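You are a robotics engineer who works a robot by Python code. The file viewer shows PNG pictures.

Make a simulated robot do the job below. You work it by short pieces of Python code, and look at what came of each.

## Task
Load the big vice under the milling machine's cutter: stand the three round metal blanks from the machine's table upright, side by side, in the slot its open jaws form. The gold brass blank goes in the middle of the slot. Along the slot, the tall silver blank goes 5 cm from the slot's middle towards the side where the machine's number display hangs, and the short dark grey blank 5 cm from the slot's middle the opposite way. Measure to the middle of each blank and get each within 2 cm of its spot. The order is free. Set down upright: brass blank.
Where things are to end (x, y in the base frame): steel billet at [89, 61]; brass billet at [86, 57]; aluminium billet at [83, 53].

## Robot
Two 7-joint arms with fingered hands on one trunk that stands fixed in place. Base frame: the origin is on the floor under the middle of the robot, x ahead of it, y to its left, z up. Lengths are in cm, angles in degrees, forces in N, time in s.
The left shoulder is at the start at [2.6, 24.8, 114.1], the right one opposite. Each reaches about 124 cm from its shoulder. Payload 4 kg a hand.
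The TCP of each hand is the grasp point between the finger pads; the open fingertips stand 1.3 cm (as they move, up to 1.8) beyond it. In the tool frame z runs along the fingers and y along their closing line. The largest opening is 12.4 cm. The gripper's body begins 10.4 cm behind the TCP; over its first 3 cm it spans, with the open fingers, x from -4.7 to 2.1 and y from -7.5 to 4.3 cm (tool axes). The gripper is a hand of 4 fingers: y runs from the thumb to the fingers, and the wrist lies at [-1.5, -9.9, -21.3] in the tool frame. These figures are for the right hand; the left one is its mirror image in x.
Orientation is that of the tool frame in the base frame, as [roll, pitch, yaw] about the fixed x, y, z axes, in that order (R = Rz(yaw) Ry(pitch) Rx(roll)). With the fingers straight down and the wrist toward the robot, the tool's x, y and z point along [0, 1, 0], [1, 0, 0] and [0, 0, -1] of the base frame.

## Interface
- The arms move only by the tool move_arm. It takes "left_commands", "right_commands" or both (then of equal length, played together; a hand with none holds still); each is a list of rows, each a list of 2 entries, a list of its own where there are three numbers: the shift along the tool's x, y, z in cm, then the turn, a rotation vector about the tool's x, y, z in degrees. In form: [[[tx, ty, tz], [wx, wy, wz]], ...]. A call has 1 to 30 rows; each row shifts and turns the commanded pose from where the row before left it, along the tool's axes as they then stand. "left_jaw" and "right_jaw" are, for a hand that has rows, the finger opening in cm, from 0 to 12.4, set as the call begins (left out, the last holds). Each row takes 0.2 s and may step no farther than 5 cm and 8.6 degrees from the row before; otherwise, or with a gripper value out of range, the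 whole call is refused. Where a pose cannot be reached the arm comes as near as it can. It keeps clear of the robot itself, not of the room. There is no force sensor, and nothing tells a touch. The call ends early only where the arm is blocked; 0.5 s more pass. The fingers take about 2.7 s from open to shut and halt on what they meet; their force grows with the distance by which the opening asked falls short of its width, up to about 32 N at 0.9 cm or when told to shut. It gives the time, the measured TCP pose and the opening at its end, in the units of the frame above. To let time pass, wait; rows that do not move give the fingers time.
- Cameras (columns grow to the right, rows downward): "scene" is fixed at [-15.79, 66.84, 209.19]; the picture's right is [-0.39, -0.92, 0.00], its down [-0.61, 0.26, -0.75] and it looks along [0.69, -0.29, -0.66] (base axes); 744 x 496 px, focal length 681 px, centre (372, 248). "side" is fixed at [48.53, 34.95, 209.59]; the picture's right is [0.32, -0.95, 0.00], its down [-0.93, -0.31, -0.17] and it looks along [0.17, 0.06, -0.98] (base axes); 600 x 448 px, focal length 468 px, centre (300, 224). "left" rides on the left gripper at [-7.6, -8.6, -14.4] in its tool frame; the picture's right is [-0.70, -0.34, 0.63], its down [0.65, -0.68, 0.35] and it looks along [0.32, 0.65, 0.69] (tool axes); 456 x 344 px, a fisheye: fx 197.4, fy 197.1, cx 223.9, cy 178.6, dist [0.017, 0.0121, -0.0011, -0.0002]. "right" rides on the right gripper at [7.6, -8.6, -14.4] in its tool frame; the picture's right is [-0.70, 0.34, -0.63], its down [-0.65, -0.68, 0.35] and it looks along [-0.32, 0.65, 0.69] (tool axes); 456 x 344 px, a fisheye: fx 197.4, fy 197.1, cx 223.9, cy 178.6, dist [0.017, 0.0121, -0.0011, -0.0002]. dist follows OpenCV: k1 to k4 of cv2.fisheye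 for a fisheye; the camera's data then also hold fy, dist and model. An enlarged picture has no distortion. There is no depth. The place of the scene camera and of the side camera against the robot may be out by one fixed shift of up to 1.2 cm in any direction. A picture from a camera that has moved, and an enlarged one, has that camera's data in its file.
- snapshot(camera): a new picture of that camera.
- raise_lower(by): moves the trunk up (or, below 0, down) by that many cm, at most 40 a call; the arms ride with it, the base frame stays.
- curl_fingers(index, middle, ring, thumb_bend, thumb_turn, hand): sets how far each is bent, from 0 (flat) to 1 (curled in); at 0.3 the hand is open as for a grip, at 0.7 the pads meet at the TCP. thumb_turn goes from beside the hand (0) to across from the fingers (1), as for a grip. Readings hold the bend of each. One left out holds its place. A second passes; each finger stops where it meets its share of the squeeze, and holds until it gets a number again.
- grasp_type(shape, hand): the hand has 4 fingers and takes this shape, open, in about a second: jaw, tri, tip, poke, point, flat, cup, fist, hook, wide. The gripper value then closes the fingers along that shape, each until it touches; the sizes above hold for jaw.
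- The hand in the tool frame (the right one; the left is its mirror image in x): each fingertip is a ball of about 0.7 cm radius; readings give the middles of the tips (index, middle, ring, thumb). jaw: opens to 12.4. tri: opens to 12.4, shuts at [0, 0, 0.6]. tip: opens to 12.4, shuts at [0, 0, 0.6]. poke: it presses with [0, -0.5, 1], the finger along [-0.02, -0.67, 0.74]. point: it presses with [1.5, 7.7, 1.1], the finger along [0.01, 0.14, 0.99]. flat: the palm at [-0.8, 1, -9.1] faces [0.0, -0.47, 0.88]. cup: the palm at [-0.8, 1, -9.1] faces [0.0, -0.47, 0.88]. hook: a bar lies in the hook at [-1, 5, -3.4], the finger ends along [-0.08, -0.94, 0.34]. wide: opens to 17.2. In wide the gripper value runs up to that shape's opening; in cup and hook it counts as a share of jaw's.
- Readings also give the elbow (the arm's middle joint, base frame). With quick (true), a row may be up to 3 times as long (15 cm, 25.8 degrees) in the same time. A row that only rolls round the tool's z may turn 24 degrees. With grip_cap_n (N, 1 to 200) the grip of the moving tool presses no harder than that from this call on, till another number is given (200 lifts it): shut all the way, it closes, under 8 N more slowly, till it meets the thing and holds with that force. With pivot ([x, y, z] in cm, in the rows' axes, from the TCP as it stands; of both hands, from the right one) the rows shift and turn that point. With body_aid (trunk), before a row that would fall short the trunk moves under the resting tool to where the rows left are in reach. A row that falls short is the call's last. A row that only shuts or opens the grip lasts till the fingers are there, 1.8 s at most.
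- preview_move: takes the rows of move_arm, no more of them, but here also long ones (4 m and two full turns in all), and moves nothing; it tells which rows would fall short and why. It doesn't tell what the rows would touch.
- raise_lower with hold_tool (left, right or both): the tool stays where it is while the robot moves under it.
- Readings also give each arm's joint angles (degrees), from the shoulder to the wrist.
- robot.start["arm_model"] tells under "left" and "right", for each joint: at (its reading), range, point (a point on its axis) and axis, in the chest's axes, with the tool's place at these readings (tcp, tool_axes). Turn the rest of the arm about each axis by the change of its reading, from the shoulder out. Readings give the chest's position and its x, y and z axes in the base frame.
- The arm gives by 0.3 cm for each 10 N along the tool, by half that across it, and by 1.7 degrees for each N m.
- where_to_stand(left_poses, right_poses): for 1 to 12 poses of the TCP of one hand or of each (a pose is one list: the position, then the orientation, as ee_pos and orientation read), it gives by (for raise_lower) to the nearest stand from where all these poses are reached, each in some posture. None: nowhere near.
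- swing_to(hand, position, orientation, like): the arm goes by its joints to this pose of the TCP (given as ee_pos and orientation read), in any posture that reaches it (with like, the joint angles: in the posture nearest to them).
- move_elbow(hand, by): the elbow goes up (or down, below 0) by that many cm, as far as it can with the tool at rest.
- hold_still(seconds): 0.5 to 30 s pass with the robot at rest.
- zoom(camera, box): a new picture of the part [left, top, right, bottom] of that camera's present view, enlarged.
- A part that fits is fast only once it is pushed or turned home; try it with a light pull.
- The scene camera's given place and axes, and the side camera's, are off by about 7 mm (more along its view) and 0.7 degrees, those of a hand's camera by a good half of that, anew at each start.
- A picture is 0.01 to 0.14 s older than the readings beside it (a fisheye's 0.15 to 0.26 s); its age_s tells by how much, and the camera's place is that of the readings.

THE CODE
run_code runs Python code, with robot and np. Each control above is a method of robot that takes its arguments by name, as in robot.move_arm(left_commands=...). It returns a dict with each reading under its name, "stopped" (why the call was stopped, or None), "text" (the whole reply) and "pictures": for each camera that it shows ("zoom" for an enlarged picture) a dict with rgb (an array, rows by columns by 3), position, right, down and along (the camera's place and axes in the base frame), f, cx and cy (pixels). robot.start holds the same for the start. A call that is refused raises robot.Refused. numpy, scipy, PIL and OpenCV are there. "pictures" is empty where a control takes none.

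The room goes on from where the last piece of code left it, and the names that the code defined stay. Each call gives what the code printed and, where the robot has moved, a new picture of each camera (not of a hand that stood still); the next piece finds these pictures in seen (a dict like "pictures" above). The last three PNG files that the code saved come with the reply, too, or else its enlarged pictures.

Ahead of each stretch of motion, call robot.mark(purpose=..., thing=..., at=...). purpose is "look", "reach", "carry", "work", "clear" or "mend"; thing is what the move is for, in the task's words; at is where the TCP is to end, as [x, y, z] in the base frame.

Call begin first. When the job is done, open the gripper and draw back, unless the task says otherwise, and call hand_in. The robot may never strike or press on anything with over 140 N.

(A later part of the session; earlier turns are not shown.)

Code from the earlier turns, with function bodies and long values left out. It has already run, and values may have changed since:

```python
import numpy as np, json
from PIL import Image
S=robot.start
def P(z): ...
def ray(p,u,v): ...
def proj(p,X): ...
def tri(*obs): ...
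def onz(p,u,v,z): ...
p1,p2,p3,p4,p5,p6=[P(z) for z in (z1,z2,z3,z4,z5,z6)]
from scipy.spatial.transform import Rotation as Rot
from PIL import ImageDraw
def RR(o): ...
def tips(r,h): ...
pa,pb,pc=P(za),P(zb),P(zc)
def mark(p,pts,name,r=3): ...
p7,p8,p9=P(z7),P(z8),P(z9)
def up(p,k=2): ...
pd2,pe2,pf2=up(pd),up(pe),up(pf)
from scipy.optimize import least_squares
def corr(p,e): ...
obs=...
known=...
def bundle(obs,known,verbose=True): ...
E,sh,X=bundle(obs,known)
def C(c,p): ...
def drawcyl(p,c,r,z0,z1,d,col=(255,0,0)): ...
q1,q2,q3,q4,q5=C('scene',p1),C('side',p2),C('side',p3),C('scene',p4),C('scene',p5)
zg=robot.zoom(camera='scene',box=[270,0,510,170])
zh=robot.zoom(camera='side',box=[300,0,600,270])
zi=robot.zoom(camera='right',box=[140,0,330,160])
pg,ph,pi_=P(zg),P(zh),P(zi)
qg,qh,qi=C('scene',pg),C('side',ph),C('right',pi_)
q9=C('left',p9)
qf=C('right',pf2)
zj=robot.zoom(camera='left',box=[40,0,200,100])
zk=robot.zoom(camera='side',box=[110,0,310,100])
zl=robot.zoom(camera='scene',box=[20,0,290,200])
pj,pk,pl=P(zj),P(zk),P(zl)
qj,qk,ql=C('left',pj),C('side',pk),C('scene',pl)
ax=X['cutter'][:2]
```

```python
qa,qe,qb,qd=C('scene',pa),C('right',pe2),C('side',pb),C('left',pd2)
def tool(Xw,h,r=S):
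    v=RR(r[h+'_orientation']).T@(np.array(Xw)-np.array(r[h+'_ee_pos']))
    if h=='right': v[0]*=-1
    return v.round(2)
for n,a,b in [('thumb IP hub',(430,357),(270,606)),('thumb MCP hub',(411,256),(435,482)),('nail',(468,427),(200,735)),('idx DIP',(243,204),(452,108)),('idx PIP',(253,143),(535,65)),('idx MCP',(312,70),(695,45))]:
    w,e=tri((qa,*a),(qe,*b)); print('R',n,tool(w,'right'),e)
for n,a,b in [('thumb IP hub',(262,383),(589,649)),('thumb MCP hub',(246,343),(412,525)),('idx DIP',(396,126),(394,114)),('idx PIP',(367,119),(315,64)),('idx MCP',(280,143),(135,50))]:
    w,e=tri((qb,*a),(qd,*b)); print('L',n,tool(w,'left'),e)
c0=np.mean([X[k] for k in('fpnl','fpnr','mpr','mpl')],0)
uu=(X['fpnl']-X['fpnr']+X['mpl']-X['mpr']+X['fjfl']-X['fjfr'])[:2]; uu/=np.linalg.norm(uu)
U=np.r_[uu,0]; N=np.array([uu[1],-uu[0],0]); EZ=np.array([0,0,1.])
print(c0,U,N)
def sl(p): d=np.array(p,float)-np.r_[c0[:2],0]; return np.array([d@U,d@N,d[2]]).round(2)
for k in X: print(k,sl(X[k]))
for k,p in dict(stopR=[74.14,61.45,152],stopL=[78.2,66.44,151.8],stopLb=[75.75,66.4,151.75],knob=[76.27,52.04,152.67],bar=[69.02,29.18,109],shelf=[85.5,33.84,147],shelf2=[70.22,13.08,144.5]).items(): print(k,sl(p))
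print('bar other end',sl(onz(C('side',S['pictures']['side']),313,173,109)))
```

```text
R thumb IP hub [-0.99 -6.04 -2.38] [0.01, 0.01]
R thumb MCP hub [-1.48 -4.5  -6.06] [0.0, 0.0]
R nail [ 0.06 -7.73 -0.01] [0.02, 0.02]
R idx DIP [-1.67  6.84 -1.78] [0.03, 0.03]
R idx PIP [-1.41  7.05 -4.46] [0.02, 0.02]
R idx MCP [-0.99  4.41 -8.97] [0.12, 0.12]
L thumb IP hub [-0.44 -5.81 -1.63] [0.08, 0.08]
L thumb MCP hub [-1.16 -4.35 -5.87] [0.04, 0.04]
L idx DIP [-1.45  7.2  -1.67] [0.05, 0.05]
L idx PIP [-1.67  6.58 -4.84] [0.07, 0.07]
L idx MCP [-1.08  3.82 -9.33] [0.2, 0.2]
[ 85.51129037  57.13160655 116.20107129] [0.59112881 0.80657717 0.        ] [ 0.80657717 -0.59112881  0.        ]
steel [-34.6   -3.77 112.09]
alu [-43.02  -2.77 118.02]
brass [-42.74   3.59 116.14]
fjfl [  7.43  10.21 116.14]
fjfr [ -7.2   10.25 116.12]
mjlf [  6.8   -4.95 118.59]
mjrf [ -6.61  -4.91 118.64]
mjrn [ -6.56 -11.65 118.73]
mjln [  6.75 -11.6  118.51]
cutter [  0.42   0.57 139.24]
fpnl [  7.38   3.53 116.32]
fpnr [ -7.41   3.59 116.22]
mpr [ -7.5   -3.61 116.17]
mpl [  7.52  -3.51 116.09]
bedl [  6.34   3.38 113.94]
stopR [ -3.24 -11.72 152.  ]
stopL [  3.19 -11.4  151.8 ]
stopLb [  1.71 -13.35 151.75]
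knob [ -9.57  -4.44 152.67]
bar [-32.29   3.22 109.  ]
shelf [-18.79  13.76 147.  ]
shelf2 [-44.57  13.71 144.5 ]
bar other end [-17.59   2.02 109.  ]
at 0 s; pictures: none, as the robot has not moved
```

```python
from scipy.spatial.transform import Slerp
from scipy.interpolate import CubicSpline
c0=np.array([85.6,57.1,0.])
def W(u,n,z): return c0+u*U+n*N+z*EZ
def sl(p): d=np.array(p,float)-c0; return np.stack([d@U,d@N,d[...,2]],-1)
def ori(ccw,th):
    a=np.radians(ccw); t=np.radians(th)
    y=np.cos(a)*N+np.sin(a)*U; xh=np.cos(a)*U-np.sin(a)*N
    z=-np.sin(t)*xh-np.cos(t)*EZ; x=np.cross(y,z)
    return np.array([x,y,z]).T
def eul(Rm): return Rot.from_matrix(Rm).as_euler('xyz',degrees=True)
def handspheres(gap,ring_open=True):
    s=(12.4-gap)/12.4; out=[]
    def chain(name,pts,rs):
        for i in range(len(pts)-1):
            for t in np.linspace(0,1,5): out.append((name,np.array(pts[i])*(1-t)+np.array(pts[i+1])*t,rs[i]*(1-t)+rs[i+1]*t))
    g=gap/2+.7
    chain('thumb',[(0,-g,.1+.6*s),(0,-5.9+3.9*s,-2.1+.6*s),(0,-4.4+1.3*s,-6),(0,-2.5,-11)],[.9,1.25,1.5,2.2])
    for nm,x,dz in (('index',-.85,0),('middle',.88,0),('ring',2.64,-.5)):
        ss=0 if (nm=='ring' and ring_open) else s; gg=6.9-6.2*ss
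        chain(nm,[(x,gg,.5+dz),(x,7-4.4*ss,-1.7+.5*ss+dz),(x*1.15,6.8-2.2*ss,-4.6+.5*ss+dz),(x*1.25,4.1,-9.1)],[.75,1,1.1,1.2])
    for x in(-.5,1.3,3.):
        chain('palm',[(x,3,-10),(x,-3.5,-14.5)],[1.7,2.2])
    chain('wrist',[(1.5,-5.5,-15.5),(1.5,-9.9,-21.3)],[4.2,4.8])
    chain('cam',[(-7.6,-8.6,-14.4),(-7.9,-9.5,-15.4),(0,-7,-17)],[1.6,1.8,1.])
    return out
def box(q,lo,hi):
    d=np.maximum(np.array(lo)-q,q-np.array(hi)); return np.linalg.norm(np.maximum(d,0),axis=-1)+np.minimum(d.max(-1),0)
def cyl(q,c,r,z0,z1):
    d=np.stack([np.linalg.norm(q[...,:2]-np.array(c[:2]),axis=-1)-r,np.maximum(z0-q[...,2],q[...,2]-z1)],-1); return np.linalg.norm(np.maximum(d,0),axis=-1)+np.minimum(d.max(-1),0)
ZT,ZB=106.2,113.8
H={'steel':6,'alu':12,'brass':10}
where={k:np.r_[X[k][:2],ZT] for k in H}
def sdf(q,skip=()):
    o={'table':box(q,(-65,-13,95),(65,13,ZT)),'bed':box(q,(-7,-25,100),(7,10.3,ZB)),'vbase':box(q,(-10,-25,100),(10,11,109.5)),
    'fixed':box(q,(-7.6,3.5,100),(7.6,10.3,116.3)),'mplate':box(q,(-7.6,-5,100),(7.6,-3.5,116.3)),'mjaw':box(q,(-7.2,-12.2,100),(7.2,-4.6,118.7)),
    'bar':box(q,(-32.5,1.8,100),(-17.3,3.8,109)),'cutter':cyl(q,(.4,.5),.7,139,146),'nose':cyl(q,(.4,.5),2.8,144.5,150),'quill':cyl(q,(.4,.5),5,148,152),'head':cyl(q,(.4,.5),9,150,190),
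    'stop':box(q,(-3.5,-13.5,149.7),(3.5,-7,153)),'knob':box(q,(-11.5,-6.5,150.5),(-7,-2.5,155)),'display':box(q,(-48,-1,159),(-17,12,190)),'shelf':box(q,(-45,13.3,144),(-18,25,160))}
    for k,w in where.items():
        if k not in skip: o[k]=cyl(q,sl(w),2,w[2],w[2]+H[k])
    return o
def clear(p,Rm,gap,skip=(),ring_open=True,top=4):
    hs=handspheres(gap,ring_open); Q=sl(np.array([p+Rm@h[1] for h in hs])); r=np.array([h[2] for h in hs]); res=[]
    for k,d in sdf(Q,skip).items():
        i=np.argmin(d-r); res.append((round(float((d-r)[i]),1),k,hs[i][0]))
    return sorted(res)[:top]
def tcp_for(base,h,Rm,depth=1.6):
    # the middle of the three pads lies on the blank's axis, depth under its top
    return np.array(base)+EZ*(h-depth)-Rm@np.array([0,0,.55])
goal={'steel':W(5,0,ZB),'alu':W(-5,0,ZB),'brass':W(0,0,ZB)}
w0=dict(where)
poses=[]
for k,th,cp,cg in (('steel',28,50,50),('alu',32,70,60),('brass',32,45,22)):
    Rp,Rg=ori(cp,th),ori(cg,th)
    a=tcp_for(where[k],H[k],Rp); b=tcp_for(goal[k],H[k],Rg)
    print(k,'pick',a.round(1),clear(a,Rp,7.5,[k]))
    print(k,'place',b.round(1),clear(b,Rg,6,[k]))
    print(k,'over',clear(b+EZ*6,Rg,4,[k]))
    where[k]=goal[k]; poses+=[list(a)+list(eul(Rp)),list(b)+list(eul(Rg))]
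    for p_,R_ in((a,Rp),(b,Rg),(b+6*EZ,Rg)): print('   reach',np.linalg.norm(p_+R_@[1.5,-9.9,-21.3]-[2.6,24.8,114.1]).round(1))
where=dict(w0)
print(robot.where_to_stand(left_poses=[[float(v) for v in p] for p in poses])['text'])
```

```text
steel pick [ 62.   31.7 111.1] [(2.3, 'bar', 'index'), (2.9, 'table', 'ring'), (3.5, 'alu', 'thumb'), (8.5, 'brass', 'thumb')]
steel place [ 88.5  61.4 118.7] [(0.7, 'mjaw', 'thumb'), (1.4, 'mplate', 'thumb'), (1.7, 'fixed', 'index'), (3.5, 'bed', 'middle')]
steel over [(2.5, 'stop', 'wrist'), (3.4, 'nose', 'cam'), (4.2, 'cutter', 'cam'), (4.7, 'quill', 'cam')]
   reach 51.8
   reach 89.3
   reach 91.0
alu pick [ 57.7  24.3 117.1] [(2.9, 'brass', 'index'), (8.0, 'bar', 'ring'), (8.7, 'table', 'ring'), (22.2, 'shelf', 'cam')]
alu place [ 82.5  53.3 124.7] [(2.9, 'steel', 'ring'), (4.2, 'stop', 'wrist'), (4.5, 'cutter', 'palm'), (5.4, 'mjaw', 'thumb')]
alu over [(-0.1, 'stop', 'wrist'), (0.1, 'cutter', 'index'), (0.9, 'knob', 'cam'), (2.9, 'nose', 'palm')]
   reach 44.9
   reach 80.0
   reach 82.3
brass pick [ 63.1  20.8 115.1] [(5.8, 'bar', 'ring'), (6.7, 'table', 'ring'), (19.7, 'shelf', 'cam'), (24.3, 'display', 'wrist')]
brass place [ 85.7  57.4 122.7] [(2.2, 'alu', 'thumb'), (2.3, 'steel', 'middle'), (2.9, 'mjaw', 'thumb'), (4.2, 'fixed', 'ring')]
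brass over [(1.2, 'stop', 'wrist'), (2.5, 'head', 'cam'), (2.8, 'alu', 'thumb'), (3.1, 'cutter', 'palm')]
   reach 52.6
   reach 93.6
   reach 95.4
by: 10.0
at 0 s; pictures: scene, side
```

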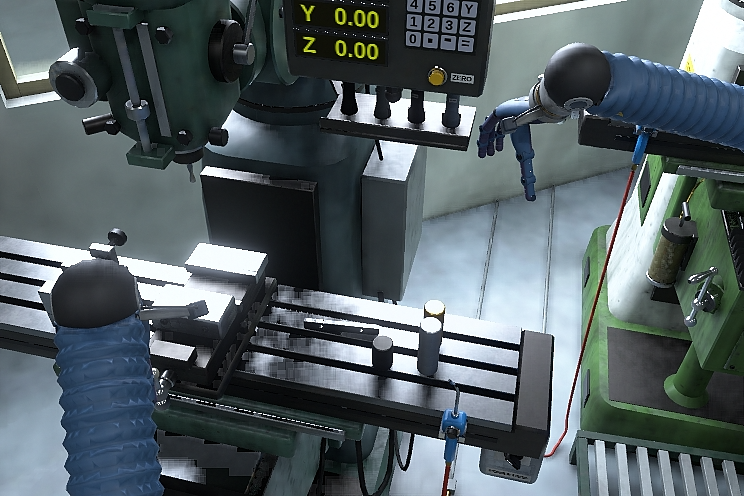

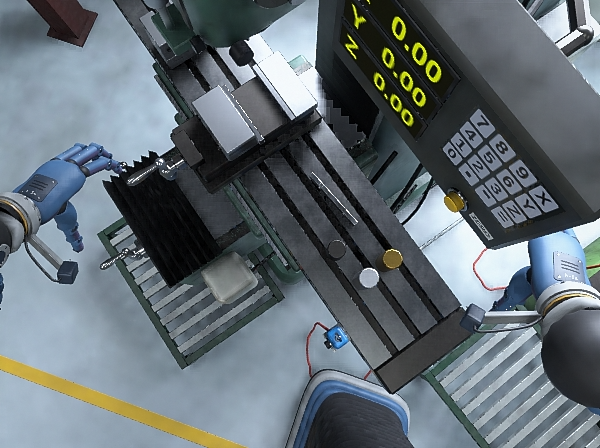

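```python
for p in poses: print(np.round(p,1),robot.where_to_stand(left_poses=[[float(v) for v in p]])['text'])
AM=S['arm_model']['left']
def fk(q,r=S):
    T=np.eye(4); pts=[]
    for i in range(7):
        a=np.array(AM['axis'][i]);a/=np.linalg.norm(a);p=np.array(AM['point'][i])
        pts.append((T@np.r_[p,1])[:3])
        Ri=Rot.from_rotvec(a*np.radians(q[i]-AM['at'][i])).as_matrix(); Ti=np.eye(4);Ti[:3,:3]=Ri;Ti[:3,3]=p-Ri@p; T=T@Ti
    Cx=np.array(r['chest axes']).T; cp=np.array(r['chest position'])
    return cp+Cx@(T@np.r_[AM['tcp'],1])[:3], Cx@T[:3,:3]@np.array(AM['tool_axes']).T, [cp+Cx@p for p in pts]
rng=np.array(AM['range'])
def ik(p,Rm,q0,r=S,w=.01):
    def f(q):
        a,b,_=fk(q,r); return np.r_[a-p,Rot.from_matrix(b@Rm.T).as_rotvec()*30,w*(q-q0)]
    s=least_squares(f,np.clip(q0,rng[:,0]+2,rng[:,1]-2),bounds=(rng[:,0]+1,rng[:,1]-1)); return s.x,np.linalg.norm(s.fun[:6])
q=np.array(AM['at']);print(fk(q)[0])
for p in poses:
    q,e=ik(np.array(p[:3]),RR(p[3:]),q); print(q.round(0),round(e,2),'elbow',fk(q)[2][3].round(0))
def cur(r,h='left'): return np.array(r[h+'_ee_pos'],float),RR(r[h+'_orientation'])
def rows_from(p0,R0,path):
    rows=[]
    for p,Rm in path:
        rows.append([[float(v) for v in R0.T@(p-p0)],[float(v) for v in np.degrees(Rot.from_matrix(R0.T@Rm).as_rotvec())]]); p0,R0=p,Rm
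    return rows
p0,R0=cur(S)
print(robot.preview_move(left_commands=rows_from(p0,R0,[(np.array(p[:3]),RR(p[3:])) for p in poses]))['text'])
```

```text
[ 62.   31.7 111.1 180.   28.  103.8] by: 0.0
[ 88.5  61.4 118.7 180.   28.  103.8] by: 10.0
[ 57.7  24.3 117.1 180.   32.  123.8] by: 0.0
[ 82.5  53.3 124.7 180.   32.  113.8] by: 0.0
[ 63.1  20.8 115.1 180.   32.   98.8] by: 0.0
[ 85.7  57.4 122.7 180.   32.   75.8] by: 10.0
[ 52.13053   70.446776 136.335771]
[-16. 113.  30. 126.  85. -45.  81.] 0.04 elbow [ 14.  72. 134.]
[-49. 123.  55.  63. 123. -53.  20.] 0.06 elbow [ 28.  67. 131.]
[-36. 113.  64. 135.  74. -72. 116.] 0.05 elbow [ 19.  71. 131.]
[-49. 115.  71.  83.  98. -59.  52.] 0.04 elbow [ 23.  71. 128.]
[-50. 115.  73. 125.  82. -55.  86.] 0.02 elbow [ 24.  71. 127.]
[-65. 125.  86.  51. 128. -78.  -5.] 0.06 elbow [ 34.  65. 125.]
every row is in reach
left fingertips at the last pose, as now bent (base frame): [[92.0, 54.7, 123.0], [92.4, 56.1, 122.1], [92.9, 57.8, 121.6], [78.9, 59.0, 122.9]]
at 0 s; pictures: scene, side
```

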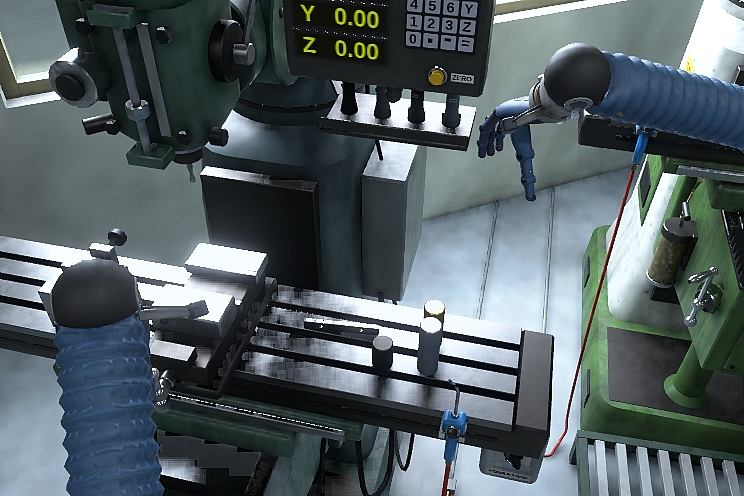

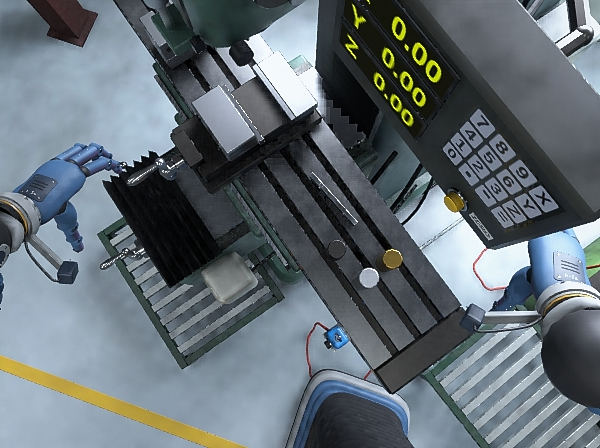

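```python
from scipy.interpolate import PchipInterpolator, BSpline
CMD=cur(S)
def make_path(way,vmax=4.2,wmax=7.,nmin=4,ramp=.3,start=None):
    """smooth (quadratic B-spline) path through corner points; way: list of (pos,R)"""
    way=[start or CMD]+list(way); Rr=way[0][1]
    Pn=np.array([np.r_[p,np.degrees(Rot.from_matrix(Rm@Rr.T).as_rotvec())] for p,Rm in way])
    k=min(2,len(Pn)-1); n=len(Pn); t=np.r_[[0]*k,np.linspace(0,1,n-k+1),[1]*k]
    D=BSpline(t,Pn,k)(np.linspace(0,1,600))
    ds=np.maximum(np.linalg.norm(np.diff(D[:,:3],axis=0),axis=1)/vmax,np.linalg.norm(np.diff(D[:,3:],axis=0),axis=1)/wmax)+1e-9
    s=np.r_[0,np.cumsum(ds)]; L=s[-1]
    nr=max(nmin,int(np.ceil(L/(1-ramp))))
    tt=np.linspace(0,1,2001); v=np.clip(np.minimum(tt,1-tt)/ramp,0,1); v=.5-.5*np.cos(np.pi*v); pr=np.cumsum(v); pr/=pr[-1]
    out=[]
    for i in range(1,nr+1):
        si=np.interp(i/nr,tt,pr)*L; d=np.array([np.interp(si,s,D[:,j]) for j in range(6)])
        out.append((d[:3],Rot.from_rotvec(np.radians(d[3:])).as_matrix()@Rr))
    return out
def show(r):
    print('stopped',r['stopped'],'t',r['time_s'])
    for k in('left_ee_pos','left_orientation','left_finger_gap','left_bend','left_fingertips','left_joint angles','left_elbow','right_ee_pos','chest position'): print(' ',k,r.get(k))
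    p,Rm=cur(r); print('  err',(p-CMD[0]).round(2),np.degrees(Rot.from_matrix(Rm@CMD[1].T).as_rotvec()).round(2),'slot frame',sl(p).round(2))
def go(path,**kw):
    global CMD,last
    last=robot.move_arm(left_commands=rows_from(*CMD,path),**kw)
    CMD=path[-1] if not last['stopped'] else cur(last)
    show(last); return last
def check(path,gap,skip=(),ring_open=True):
    res={}
    for i,(p,Rm) in enumerate(path):
        for d,k,part in clear(p,Rm,gap,skip,ring_open,top=20):
            if k not in res or d<res[k][0]: res[k]=(d,k,part,i)
    print(len(path),'rows',sorted(res.values())[:5])
Rs=ori(52,28)
pick=tcp_for(where['steel'],6,Rs,1.7)
pre=pick+EZ*6.5-Rs[:,2]*1.5
path=make_path([(pre+np.array([-2,10,9.]),Rs),(pre,Rs)],vmax=4.6,ramp=.25)
check(path,8)
print(robot.preview_move(left_commands=rows_from(*CMD,path))['text'])
robot.mark(purpose='reach',thing='short dark grey blank',at=[float(v) for v in pick])
r=robot.grasp_type(shape='tri',hand='left'); show(r)
r=go(path,left_jaw=8.0)
```

```text
13 rows [(4.0, 'alu', 'thumb', 12), (5.7, 'steel', 'middle', 12), (8.7, 'bar', 'ring', 12), (9.3, 'brass', 'thumb', 12), (10.6, 'table', 'ring', 12)]
every row is in reach
left fingertips at the last pose, as now bent (base frame): [[68.5, 33.3, 119.0], [68.1, 34.7, 118.2], [67.8, 36.4, 117.9], [55.0, 30.4, 119.0]]
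stopped None t 0.9
  left_ee_pos [52.5, 71.02, 135.86]
  left_orientation [-179.9, 0.0, 90.0]
  left_finger_gap 12.39
  left_bend [0.3, 0.3, 0.94, 0.3, 0.98]
  left_fingertips [[-0.92, 6.96, 0.53], [0.88, 6.87, 0.44], [2.38, -1.12, -6.36], [-0.07, -6.86, 0.08]]
  left_joint angles [16.7, 106.3, 22.4, 91.0, 104.6, -86.5, 7.1]
  left_elbow [2.43, 74.2, 130.36]
  right_ee_pos [62.79, 9.55, 143.87]
  chest position [-0.89, 0.52, 114.05]
  err [0.05 0.08 0.13] [0. 0. 0.] slot frame [ -8.34 -34.93 135.86]
stopped None t 4.6
  left_ee_pos [61.49, 32.47, 119.04]
  left_orientation [180.0, 27.8, 105.7]
  left_finger_gap 8.04
  left_bend [0.44, 0.44, 0.95, 0.44, 0.99]
  left_fingertips [[-0.9, 4.75, 0.52], [0.86, 4.66, 0.41], [2.39, -1.04, -6.7], [-0.04, -4.73, 0.41]]
  left_joint angles [-4.6, 119.5, 24.7, 123.6, 96.7, -45.4, 77.3]
  left_elbow [10.11, 69.55, 140.27]
  right_ee_pos [62.78, 9.54, 143.87]
  chest position [-0.99, 0.31, 114.08]
  err [-0.27  0.09  0.23] [ 0.19  0.05 -0.06] slot frame [-34.12  -4.89 119.04]
at 5 s; pictures: scene, left, side
```

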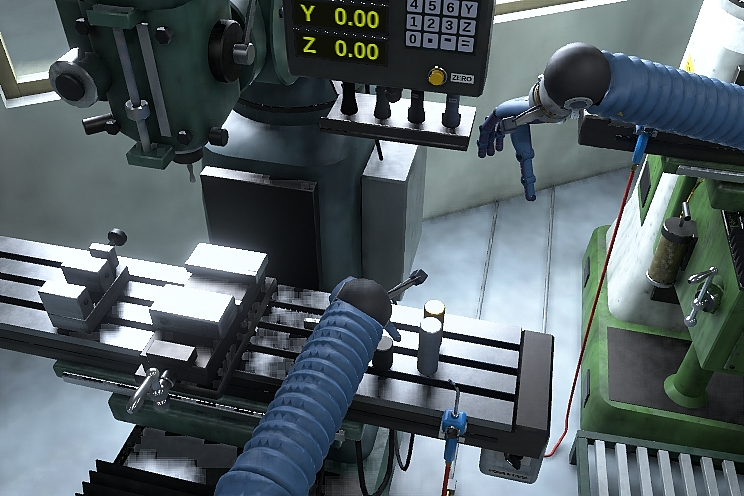

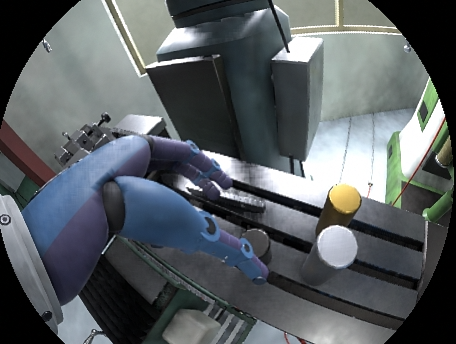

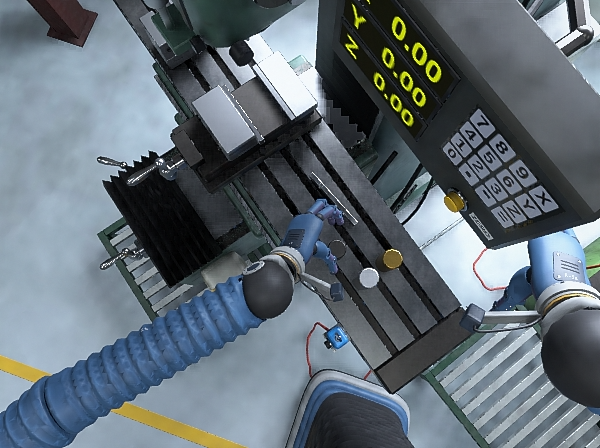

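```python
r1=r
zm=robot.zoom(camera='left',box=[220,170,380,300]); zn=robot.zoom(camera='side',box=[290,185,410,295]); zo=robot.zoom(camera='scene',box=[135,230,285,380])
pm,pn,po=up(P(zm)),up(P(zn)),P(zo)
def overlay(p,name,cyls=(),pts=()):
    im=Image.fromarray(p['rgb']).convert('RGB');d=ImageDraw.Draw(im)
    for b,h in cyls: drawcyl(p,b,2,b[2],b[2]+h,d)
    for Xp in pts:
        u,v=proj(p,Xp); d.ellipse([u-3,v-3,u+3,v+3],outline=(0,255,0))
    im.save(name)
cy=[(where[k],H[k]) for k in H]
overlay(C('left',pm),'a.png',cy,tips(r1,'left')); overlay(C('side',pn),'b.png',cy,tips(r1,'left')); overlay(C('scene',po),'c.png',[(goal[k],H[k]) for k in H])
```

```text
at 5 s; pictures: a.png, b.png, c.png
```

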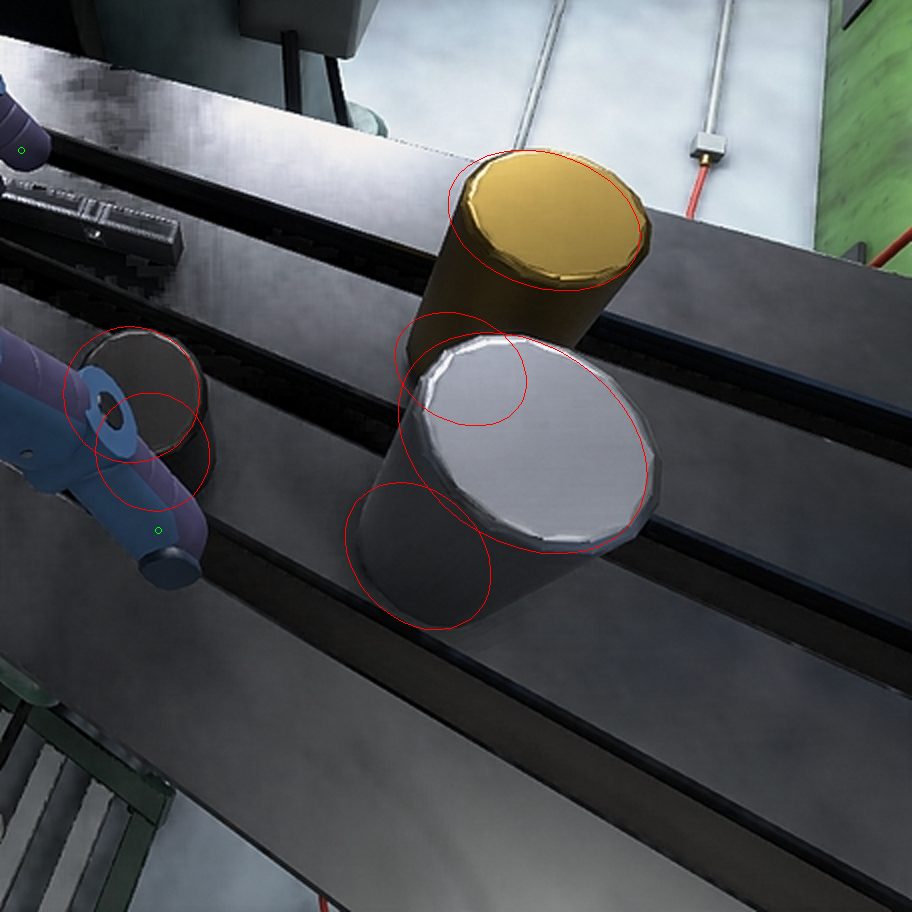

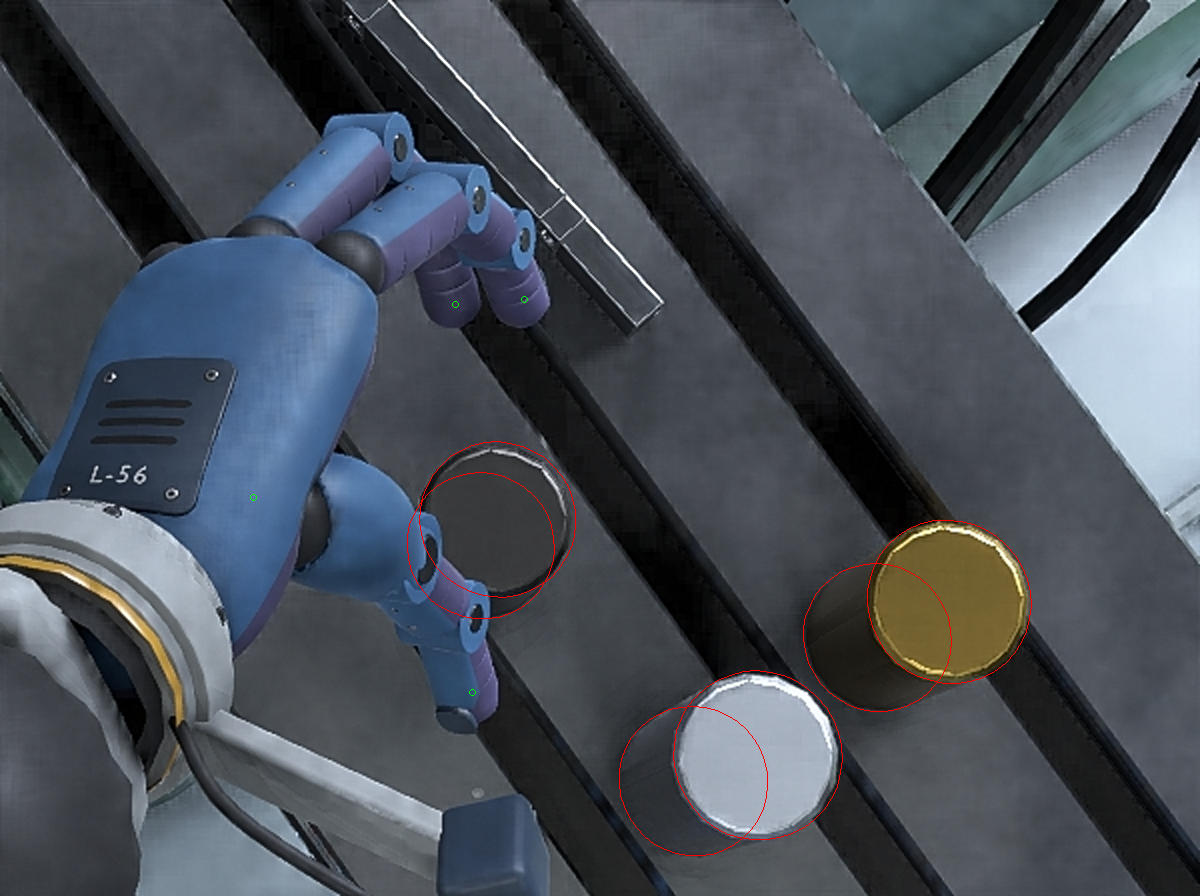

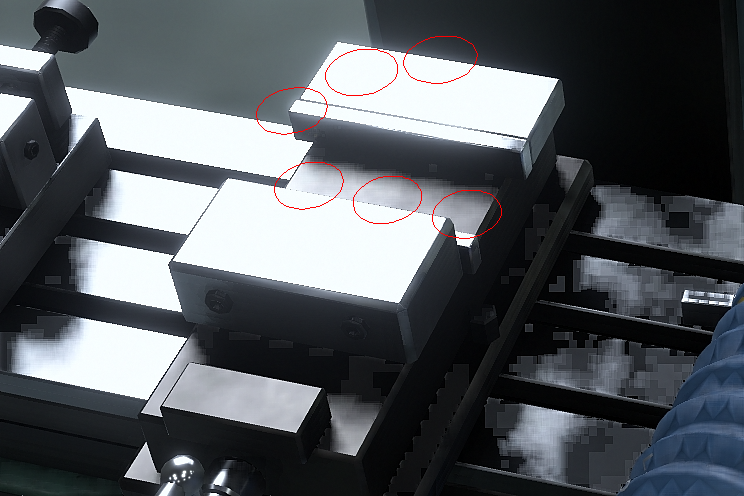

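```python
obs['steel'].append(('left',pm,139,393)); obs['alu'].append(('left',pm,536,439)); obs['brass'].append(('left',pm,554,216))
t1=tips(r1,'left')
known+= [('side',pn,521,299,t1[0],.12),('side',pn,450,298,t1[1],.12)]
obs['barend']=[('left',pm,181,222),('side',pn,662,303)]
obs.pop('barend')
E,sh,X=bundle(obs,known)
for n in('steel','alu','brass'):
    print(n,[(c,(proj(C(c,p),X[n])-[u,v]).round(1).tolist()) for c,p,u,v in obs[n]])
c1=np.mean([X[k] for k in('fpnl','fpnr','mpr','mpl')],0);print('slot',c1)
q3,qo,qk,q1=C('side',p3),C('scene',po),C('side',pk),C('scene',p1)
for z in(113.3,113.8,114.3):
    print(z,'left edge',sl(onz(q3,303,139,z)).round(2),sl(onz(q3,229,185,z)).round(2),sl(onz(qo,313,143,z)).round(2),sl(onz(qo,286,186,z)).round(2))
    print(z,'right edge',sl(onz(q3,395,279,z)).round(2),sl(onz(q3,332,320,z)).round(2),sl(onz(qo,499,176,z)).round(2),sl(onz(qo,476,234,z)).round(2))
zp=robot.zoom(camera='side',box=[210,60,310,150]); zq=robot.zoom(camera='scene',box=[175,245,275,315])
```

```text
cost 17.224609135589084 shift [ 0.15 -0.15 -0.28]
scene [ 0.01 -0.06  2.25  0.61 -0.03 -0.66]
side [-0.06  0.11 -0.02 -0.23 -0.17 -0.53]
left [ 0.09 -0.02  0.98  0.1   0.07  0.17]
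right [-0.17  0.07  0.17 -0.2  -0.03 -0.51]
steel [ 62.07  31.33 111.92] [0.15 0.09 0.34]
alu [ 57.83  23.92 118.01] [0.14 0.11 0.34]
brass [ 63.15  20.4  116.08] [0.17 0.13 0.34]
fjfl [ 98.31  57.08 115.87] [0.4  0.19 0.43]
fjfr [ 89.67  45.22 115.87] [0.33 0.15 0.4 ]
mjlf [ 85.65  65.56 118.33] [0.33 0.22 0.41]
mjrf [ 77.74  54.69 118.42] [0.26 0.15 0.36]
mjrn [ 72.32  58.72 118.51] [0.24 0.15 0.35]
mjln [ 80.24  69.45 118.31] [0.32 0.24 0.42]
cutter [ 86.35  57.16 139.05] [0.36 0.18 0.26]
fpnl [ 92.87  61.   116.06] [0.42 0.2  0.47]
fpnr [ 84.14  48.99 116.  ] [0.3  0.16 0.41]
mpr [ 78.28  53.22 115.93] [0.31 0.18 0.42]
mpl [ 87.26  65.3  115.8 ] [0.4  0.35 0.65]
bedl [ 92.14  60.25 113.64] [0.44 0.21 0.54]
steel [('scene', [0.3, -0.3]), ('side', [0.4, -0.3]), ('right', [0.2, 0.1]), ('left', [-1.9, 0.5]), ('left', [-0.7, 0.9])]
alu [('scene', [1.1, -0.5]), ('side', [0.3, 0.6]), ('right', [0.2, -0.8]), ('left', [-2.7, -0.0])]
brass [('scene', [0.1, -1.0]), ('side', [0.2, -0.8]), ('right', [-0.4, 1.2]), ('left', [10.2, -0.5]), ('left', [-1.5, 0.1])]
slot [ 85.63823393  57.1269887  115.94756787]
113.3 left edge [  6.53   3.5  113.3 ] [  6.61  -2.99 113.3 ] [  6.58   3.8  113.3 ] [ 6.520e+00 -8.000e-02  1.133e+02]
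113.3 right edge [ -6.32   2.91 113.3 ] [ -6.3   -2.59 113.3 ] [ -5.48   3.84 113.3 ] [ -5.99  -1.08 113.3 ]
113.8 left edge [  6.29   3.39 113.8 ] [  6.37  -3.06 113.8 ] [  6.27   3.31 113.8 ] [  6.21  -0.54 113.8 ]
113.8 right edge [ -6.5   2.8 113.8] [ -6.48  -2.67 113.8 ] [ -5.73   3.37 113.8 ] [ -6.23  -1.52 113.8 ]
114.3 left edge [  6.05   3.28 114.3 ] [  6.13  -3.13 114.3 ] [  5.96   2.84 114.3 ] [  5.91  -0.99 114.3 ]
114.3 right edge [ -6.68   2.7  114.3 ] [ -6.65  -2.74 114.3 ] [ -5.97   2.89 114.3 ] [ -6.47  -1.98 114.3 ]
at 5 s; pictures: 040_zoom.png, 041_zoom.png
```

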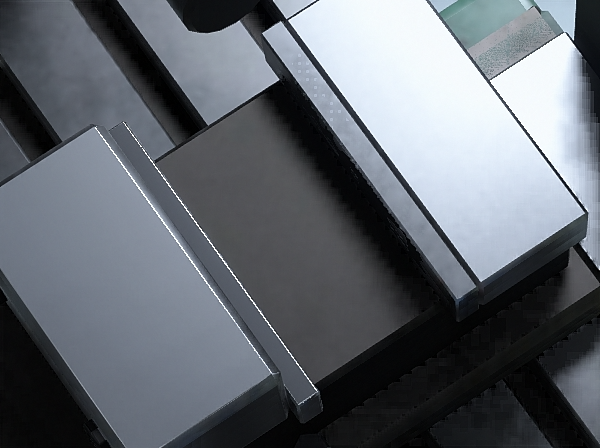

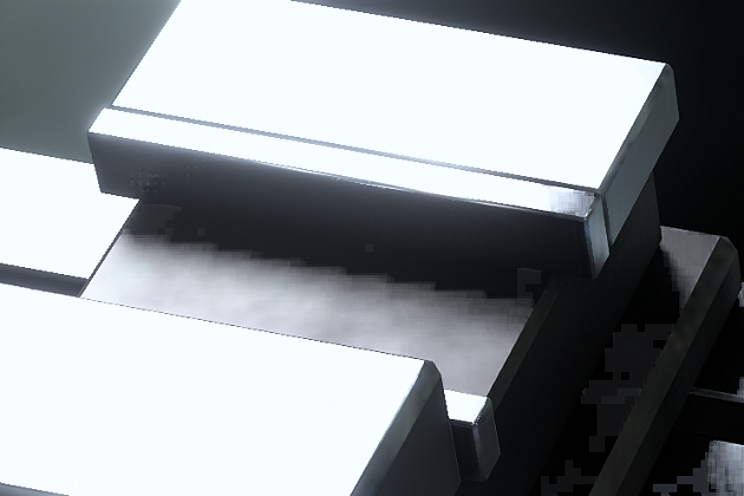

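```python
qq=C('scene',P(zq)); qp=C('side',P(zp))
top=onz(qq,88,133,116.0)
for z in (112.8,113.0,113.2,113.4,113.6): print(z,proj(qq,[top[0],top[1],z]).round(0), sl(onz(qq,139,201,z)).round(2), sl(onz(qq,552,276,z)).round(2), sl(onz(qq,484,393,z)).round(2), sl(onz(qp,279,81,z)).round(2), sl(onz(qp,436,311,z)).round(2))
ZT=106.0
where={k:np.r_[X[k][:2],ZT] for k in H}
pick=tcp_for(where['steel'],6,Rs,1.7)
path=make_path([(pick+EZ*3.0,Rs),(pick,Rs)],vmax=2.2,ramp=.35)
check(path,7,['steel']); print(pick)
robot.mark(purpose='reach',thing='short dark grey blank',at=[float(v) for v in pick])
r=go(path,left_jaw=7.0)
r=go([CMD],left_jaw=0.0)
```

```text
112.8 [107. 216.] [  6.88   4.23 112.8 ] [ -5.7    4.22 112.8 ] [ -5.58  -0.58 112.8 ] [  6.86   3.59 112.8 ] [ -6.03   3.22 112.8 ]
113.0 [106. 211.] [  6.76   4.05 113.  ] [ -5.79   4.02 113.  ] [ -5.68  -0.76 113.  ] [  6.76   3.55 113.  ] [ -6.1    3.18 113.  ]
113.2 [105. 206.] [  6.63   3.86 113.2 ] [ -5.89   3.84 113.2 ] [ -5.79  -0.94 113.2 ] [  6.66   3.51 113.2 ] [ -6.18   3.14 113.2 ]
113.4 [103. 201.] [  6.51   3.67 113.4 ] [ -5.99   3.65 113.4 ] [ -5.88  -1.12 113.4 ] [  6.57   3.47 113.4 ] [ -6.24   3.1  113.4 ]
113.6 [102. 196.] [  6.39   3.47 113.6 ] [ -6.08   3.46 113.6 ] [ -5.97  -1.3  113.6 ] [  6.47   3.43 113.6 ] [ -6.32   3.05 113.6 ]
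6 rows [(2.2, 'bar', 'index', 5), (2.8, 'table', 'ring', 5), (3.4, 'alu', 'thumb', 5), (8.2, 'brass', 'thumb', 4), (15.5, 'vbase', 'ring', 5)]
[ 61.99656331  31.57512686 110.78562118]
stopped None t 6.2
  left_ee_pos [61.84, 31.62, 111.14]
  left_orientation [-180.0, 27.7, 105.7]
  left_finger_gap 7.0
  left_bend [0.47, 0.48, 0.95, 0.47, 1.0]
  left_fingertips [[-1.0, 4.22, 0.49], [0.87, 4.22, 0.33], [2.4, -1.08, -6.74], [0.02, -4.35, 0.44]]
  left_joint angles [-9.4, 119.2, 21.2, 127.6, 84.8, -39.7, 86.1]
  left_elbow [12.53, 69.74, 139.07]
  right_ee_pos [62.79, 9.52, 143.87]
  chest position [-0.97, 0.31, 114.08]
  err [-0.16  0.04  0.35] [ 0.29  0.08 -0.06] slot frame [-34.6   -4.1  111.14]
stopped None t 7.9
  left_ee_pos [61.78, 31.49, 111.19]
  left_orientation [179.9, 27.7, 105.7]
  left_finger_gap 4.17
  left_bend [0.59, 0.59, 0.96, 0.54, 1.0]
  left_fingertips [[-0.92, 2.48, 0.48], [0.93, 2.51, 0.49], [2.48, -0.95, -6.9], [0.01, -3.07, 0.81]]
  left_joint angles [-9.4, 119.3, 21.3, 127.6, 84.6, -39.7, 86.3]
  left_elbow [12.47, 69.69, 138.94]
  right_ee_pos [62.63, 9.43, 143.83]
  chest position [-1.0, 0.3, 114.08]
  err [-0.22 -0.09  0.4 ] [ 0.31 -0.   -0.02] slot frame [-34.74  -4.07 111.19]
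at 8 s; pictures: scene, left, side
```

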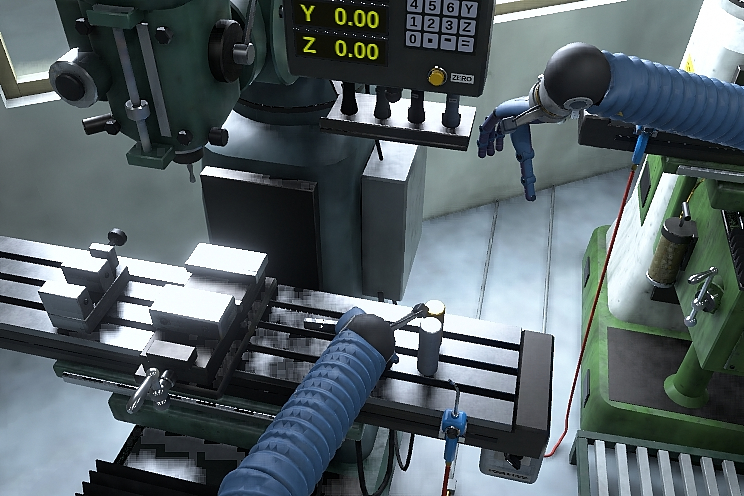

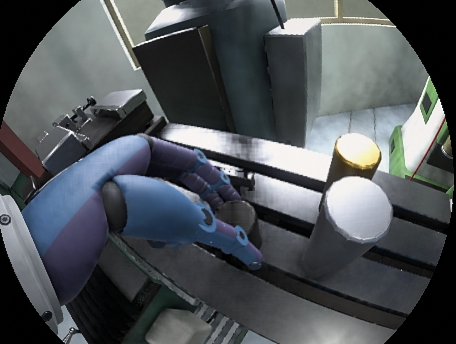

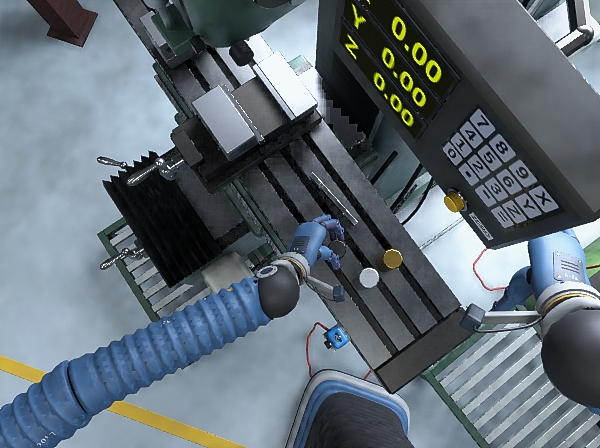

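```python
r2=r
za_=robot.zoom(camera='left',box=[185,170,295,280]); zb_=robot.zoom(camera='side',box=[295,205,385,280])
cy=[(where[k],H[k]) for k in H]
overlay(C('left',up(P(za_))),'a.png',cy,tips(r2,'left')); overlay(C('side',up(P(zb_))),'b.png',cy,tips(r2,'left'))
print(tips(r2,'left').round(2))
```

```text
[[ 64.45  31.16 111.2 ]
 [ 64.04  32.74 110.33]
 [ 59.39  36.43 116.14]
 [ 58.93  30.3  110.46]]
at 8 s; pictures: a.png, b.png
```

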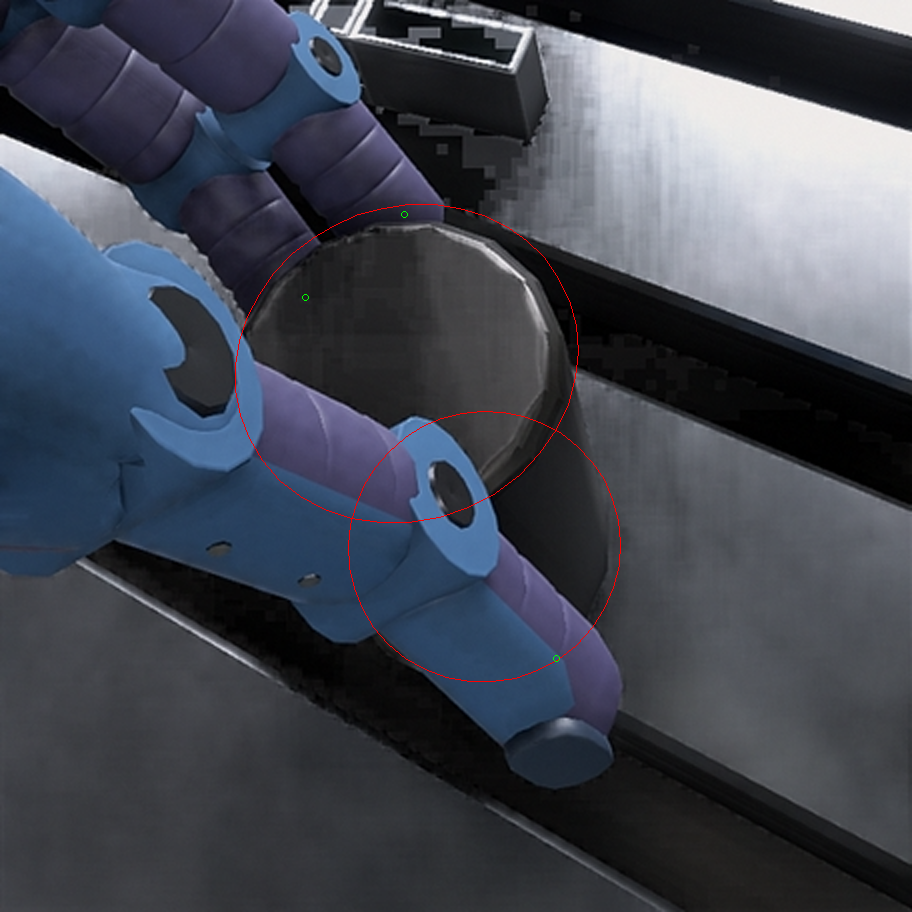

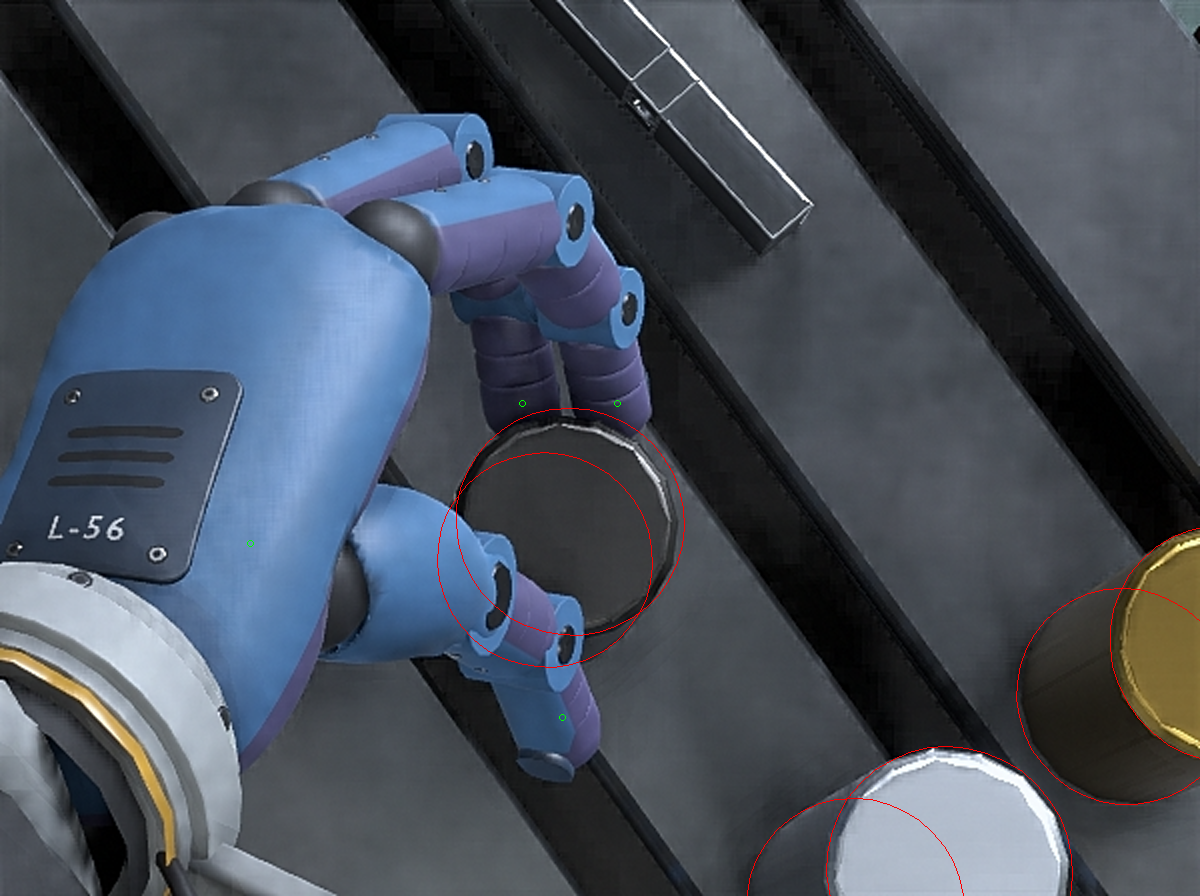

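```python
robot.mark(purpose='carry',thing='short dark grey blank',at=[float(v) for v in tcp_for(W(4.85,0,113.7),6,Rs,1.3)])
path=make_path([(CMD[0]+EZ*3.0,Rs)],vmax=1.4,ramp=.35)
r=go(path); r3=r
def held(rg,rn,base):
    pg_,Rg_=cur(rg); pn_,Rn_=cur(rn); return pn_+Rn_@Rg_.T@(base-pg_)
b=held(r2,r3,where['steel']); print(b)
za_=robot.zoom(camera='left',box=[185,170,295,280]); zb_=robot.zoom(camera='side',box=[295,205,385,280])
pA,pB=up(P(za_)),up(P(zb_))
overlay(C('left',pA),'a.png',[(b,6)],tips(r3,'left')); overlay(C('side',pB),'b.png',[(b,6)],tips(r3,'left'))
```

```text
stopped None t 9.2
  left_ee_pos [61.86, 31.54, 113.91]
  left_orientation [179.9, 27.9, 105.7]
  left_finger_gap 3.98
  left_bend [0.58, 0.58, 1.0, 0.55, 1.0]
  left_fingertips [[-0.87, 2.64, 0.49], [0.77, 2.53, 0.42], [2.52, -0.61, -7.99], [0.11, -2.66, 0.92]]
  left_joint angles [-7.7, 119.8, 22.5, 126.4, 89.1, -41.1, 83.6]
  left_elbow [11.8, 69.1, 139.59]
  right_ee_pos [62.67, 9.34, 143.83]
  chest position [-0.89, 0.38, 114.23]
  err [-0.14 -0.04  0.12] [ 0.12 -0.06 -0.02] slot frame [-34.65  -4.04 113.91]
[ 62.15160944  31.35918842 108.72085144]
at 9 s; pictures: scene, left, side, a.png, b.png
```

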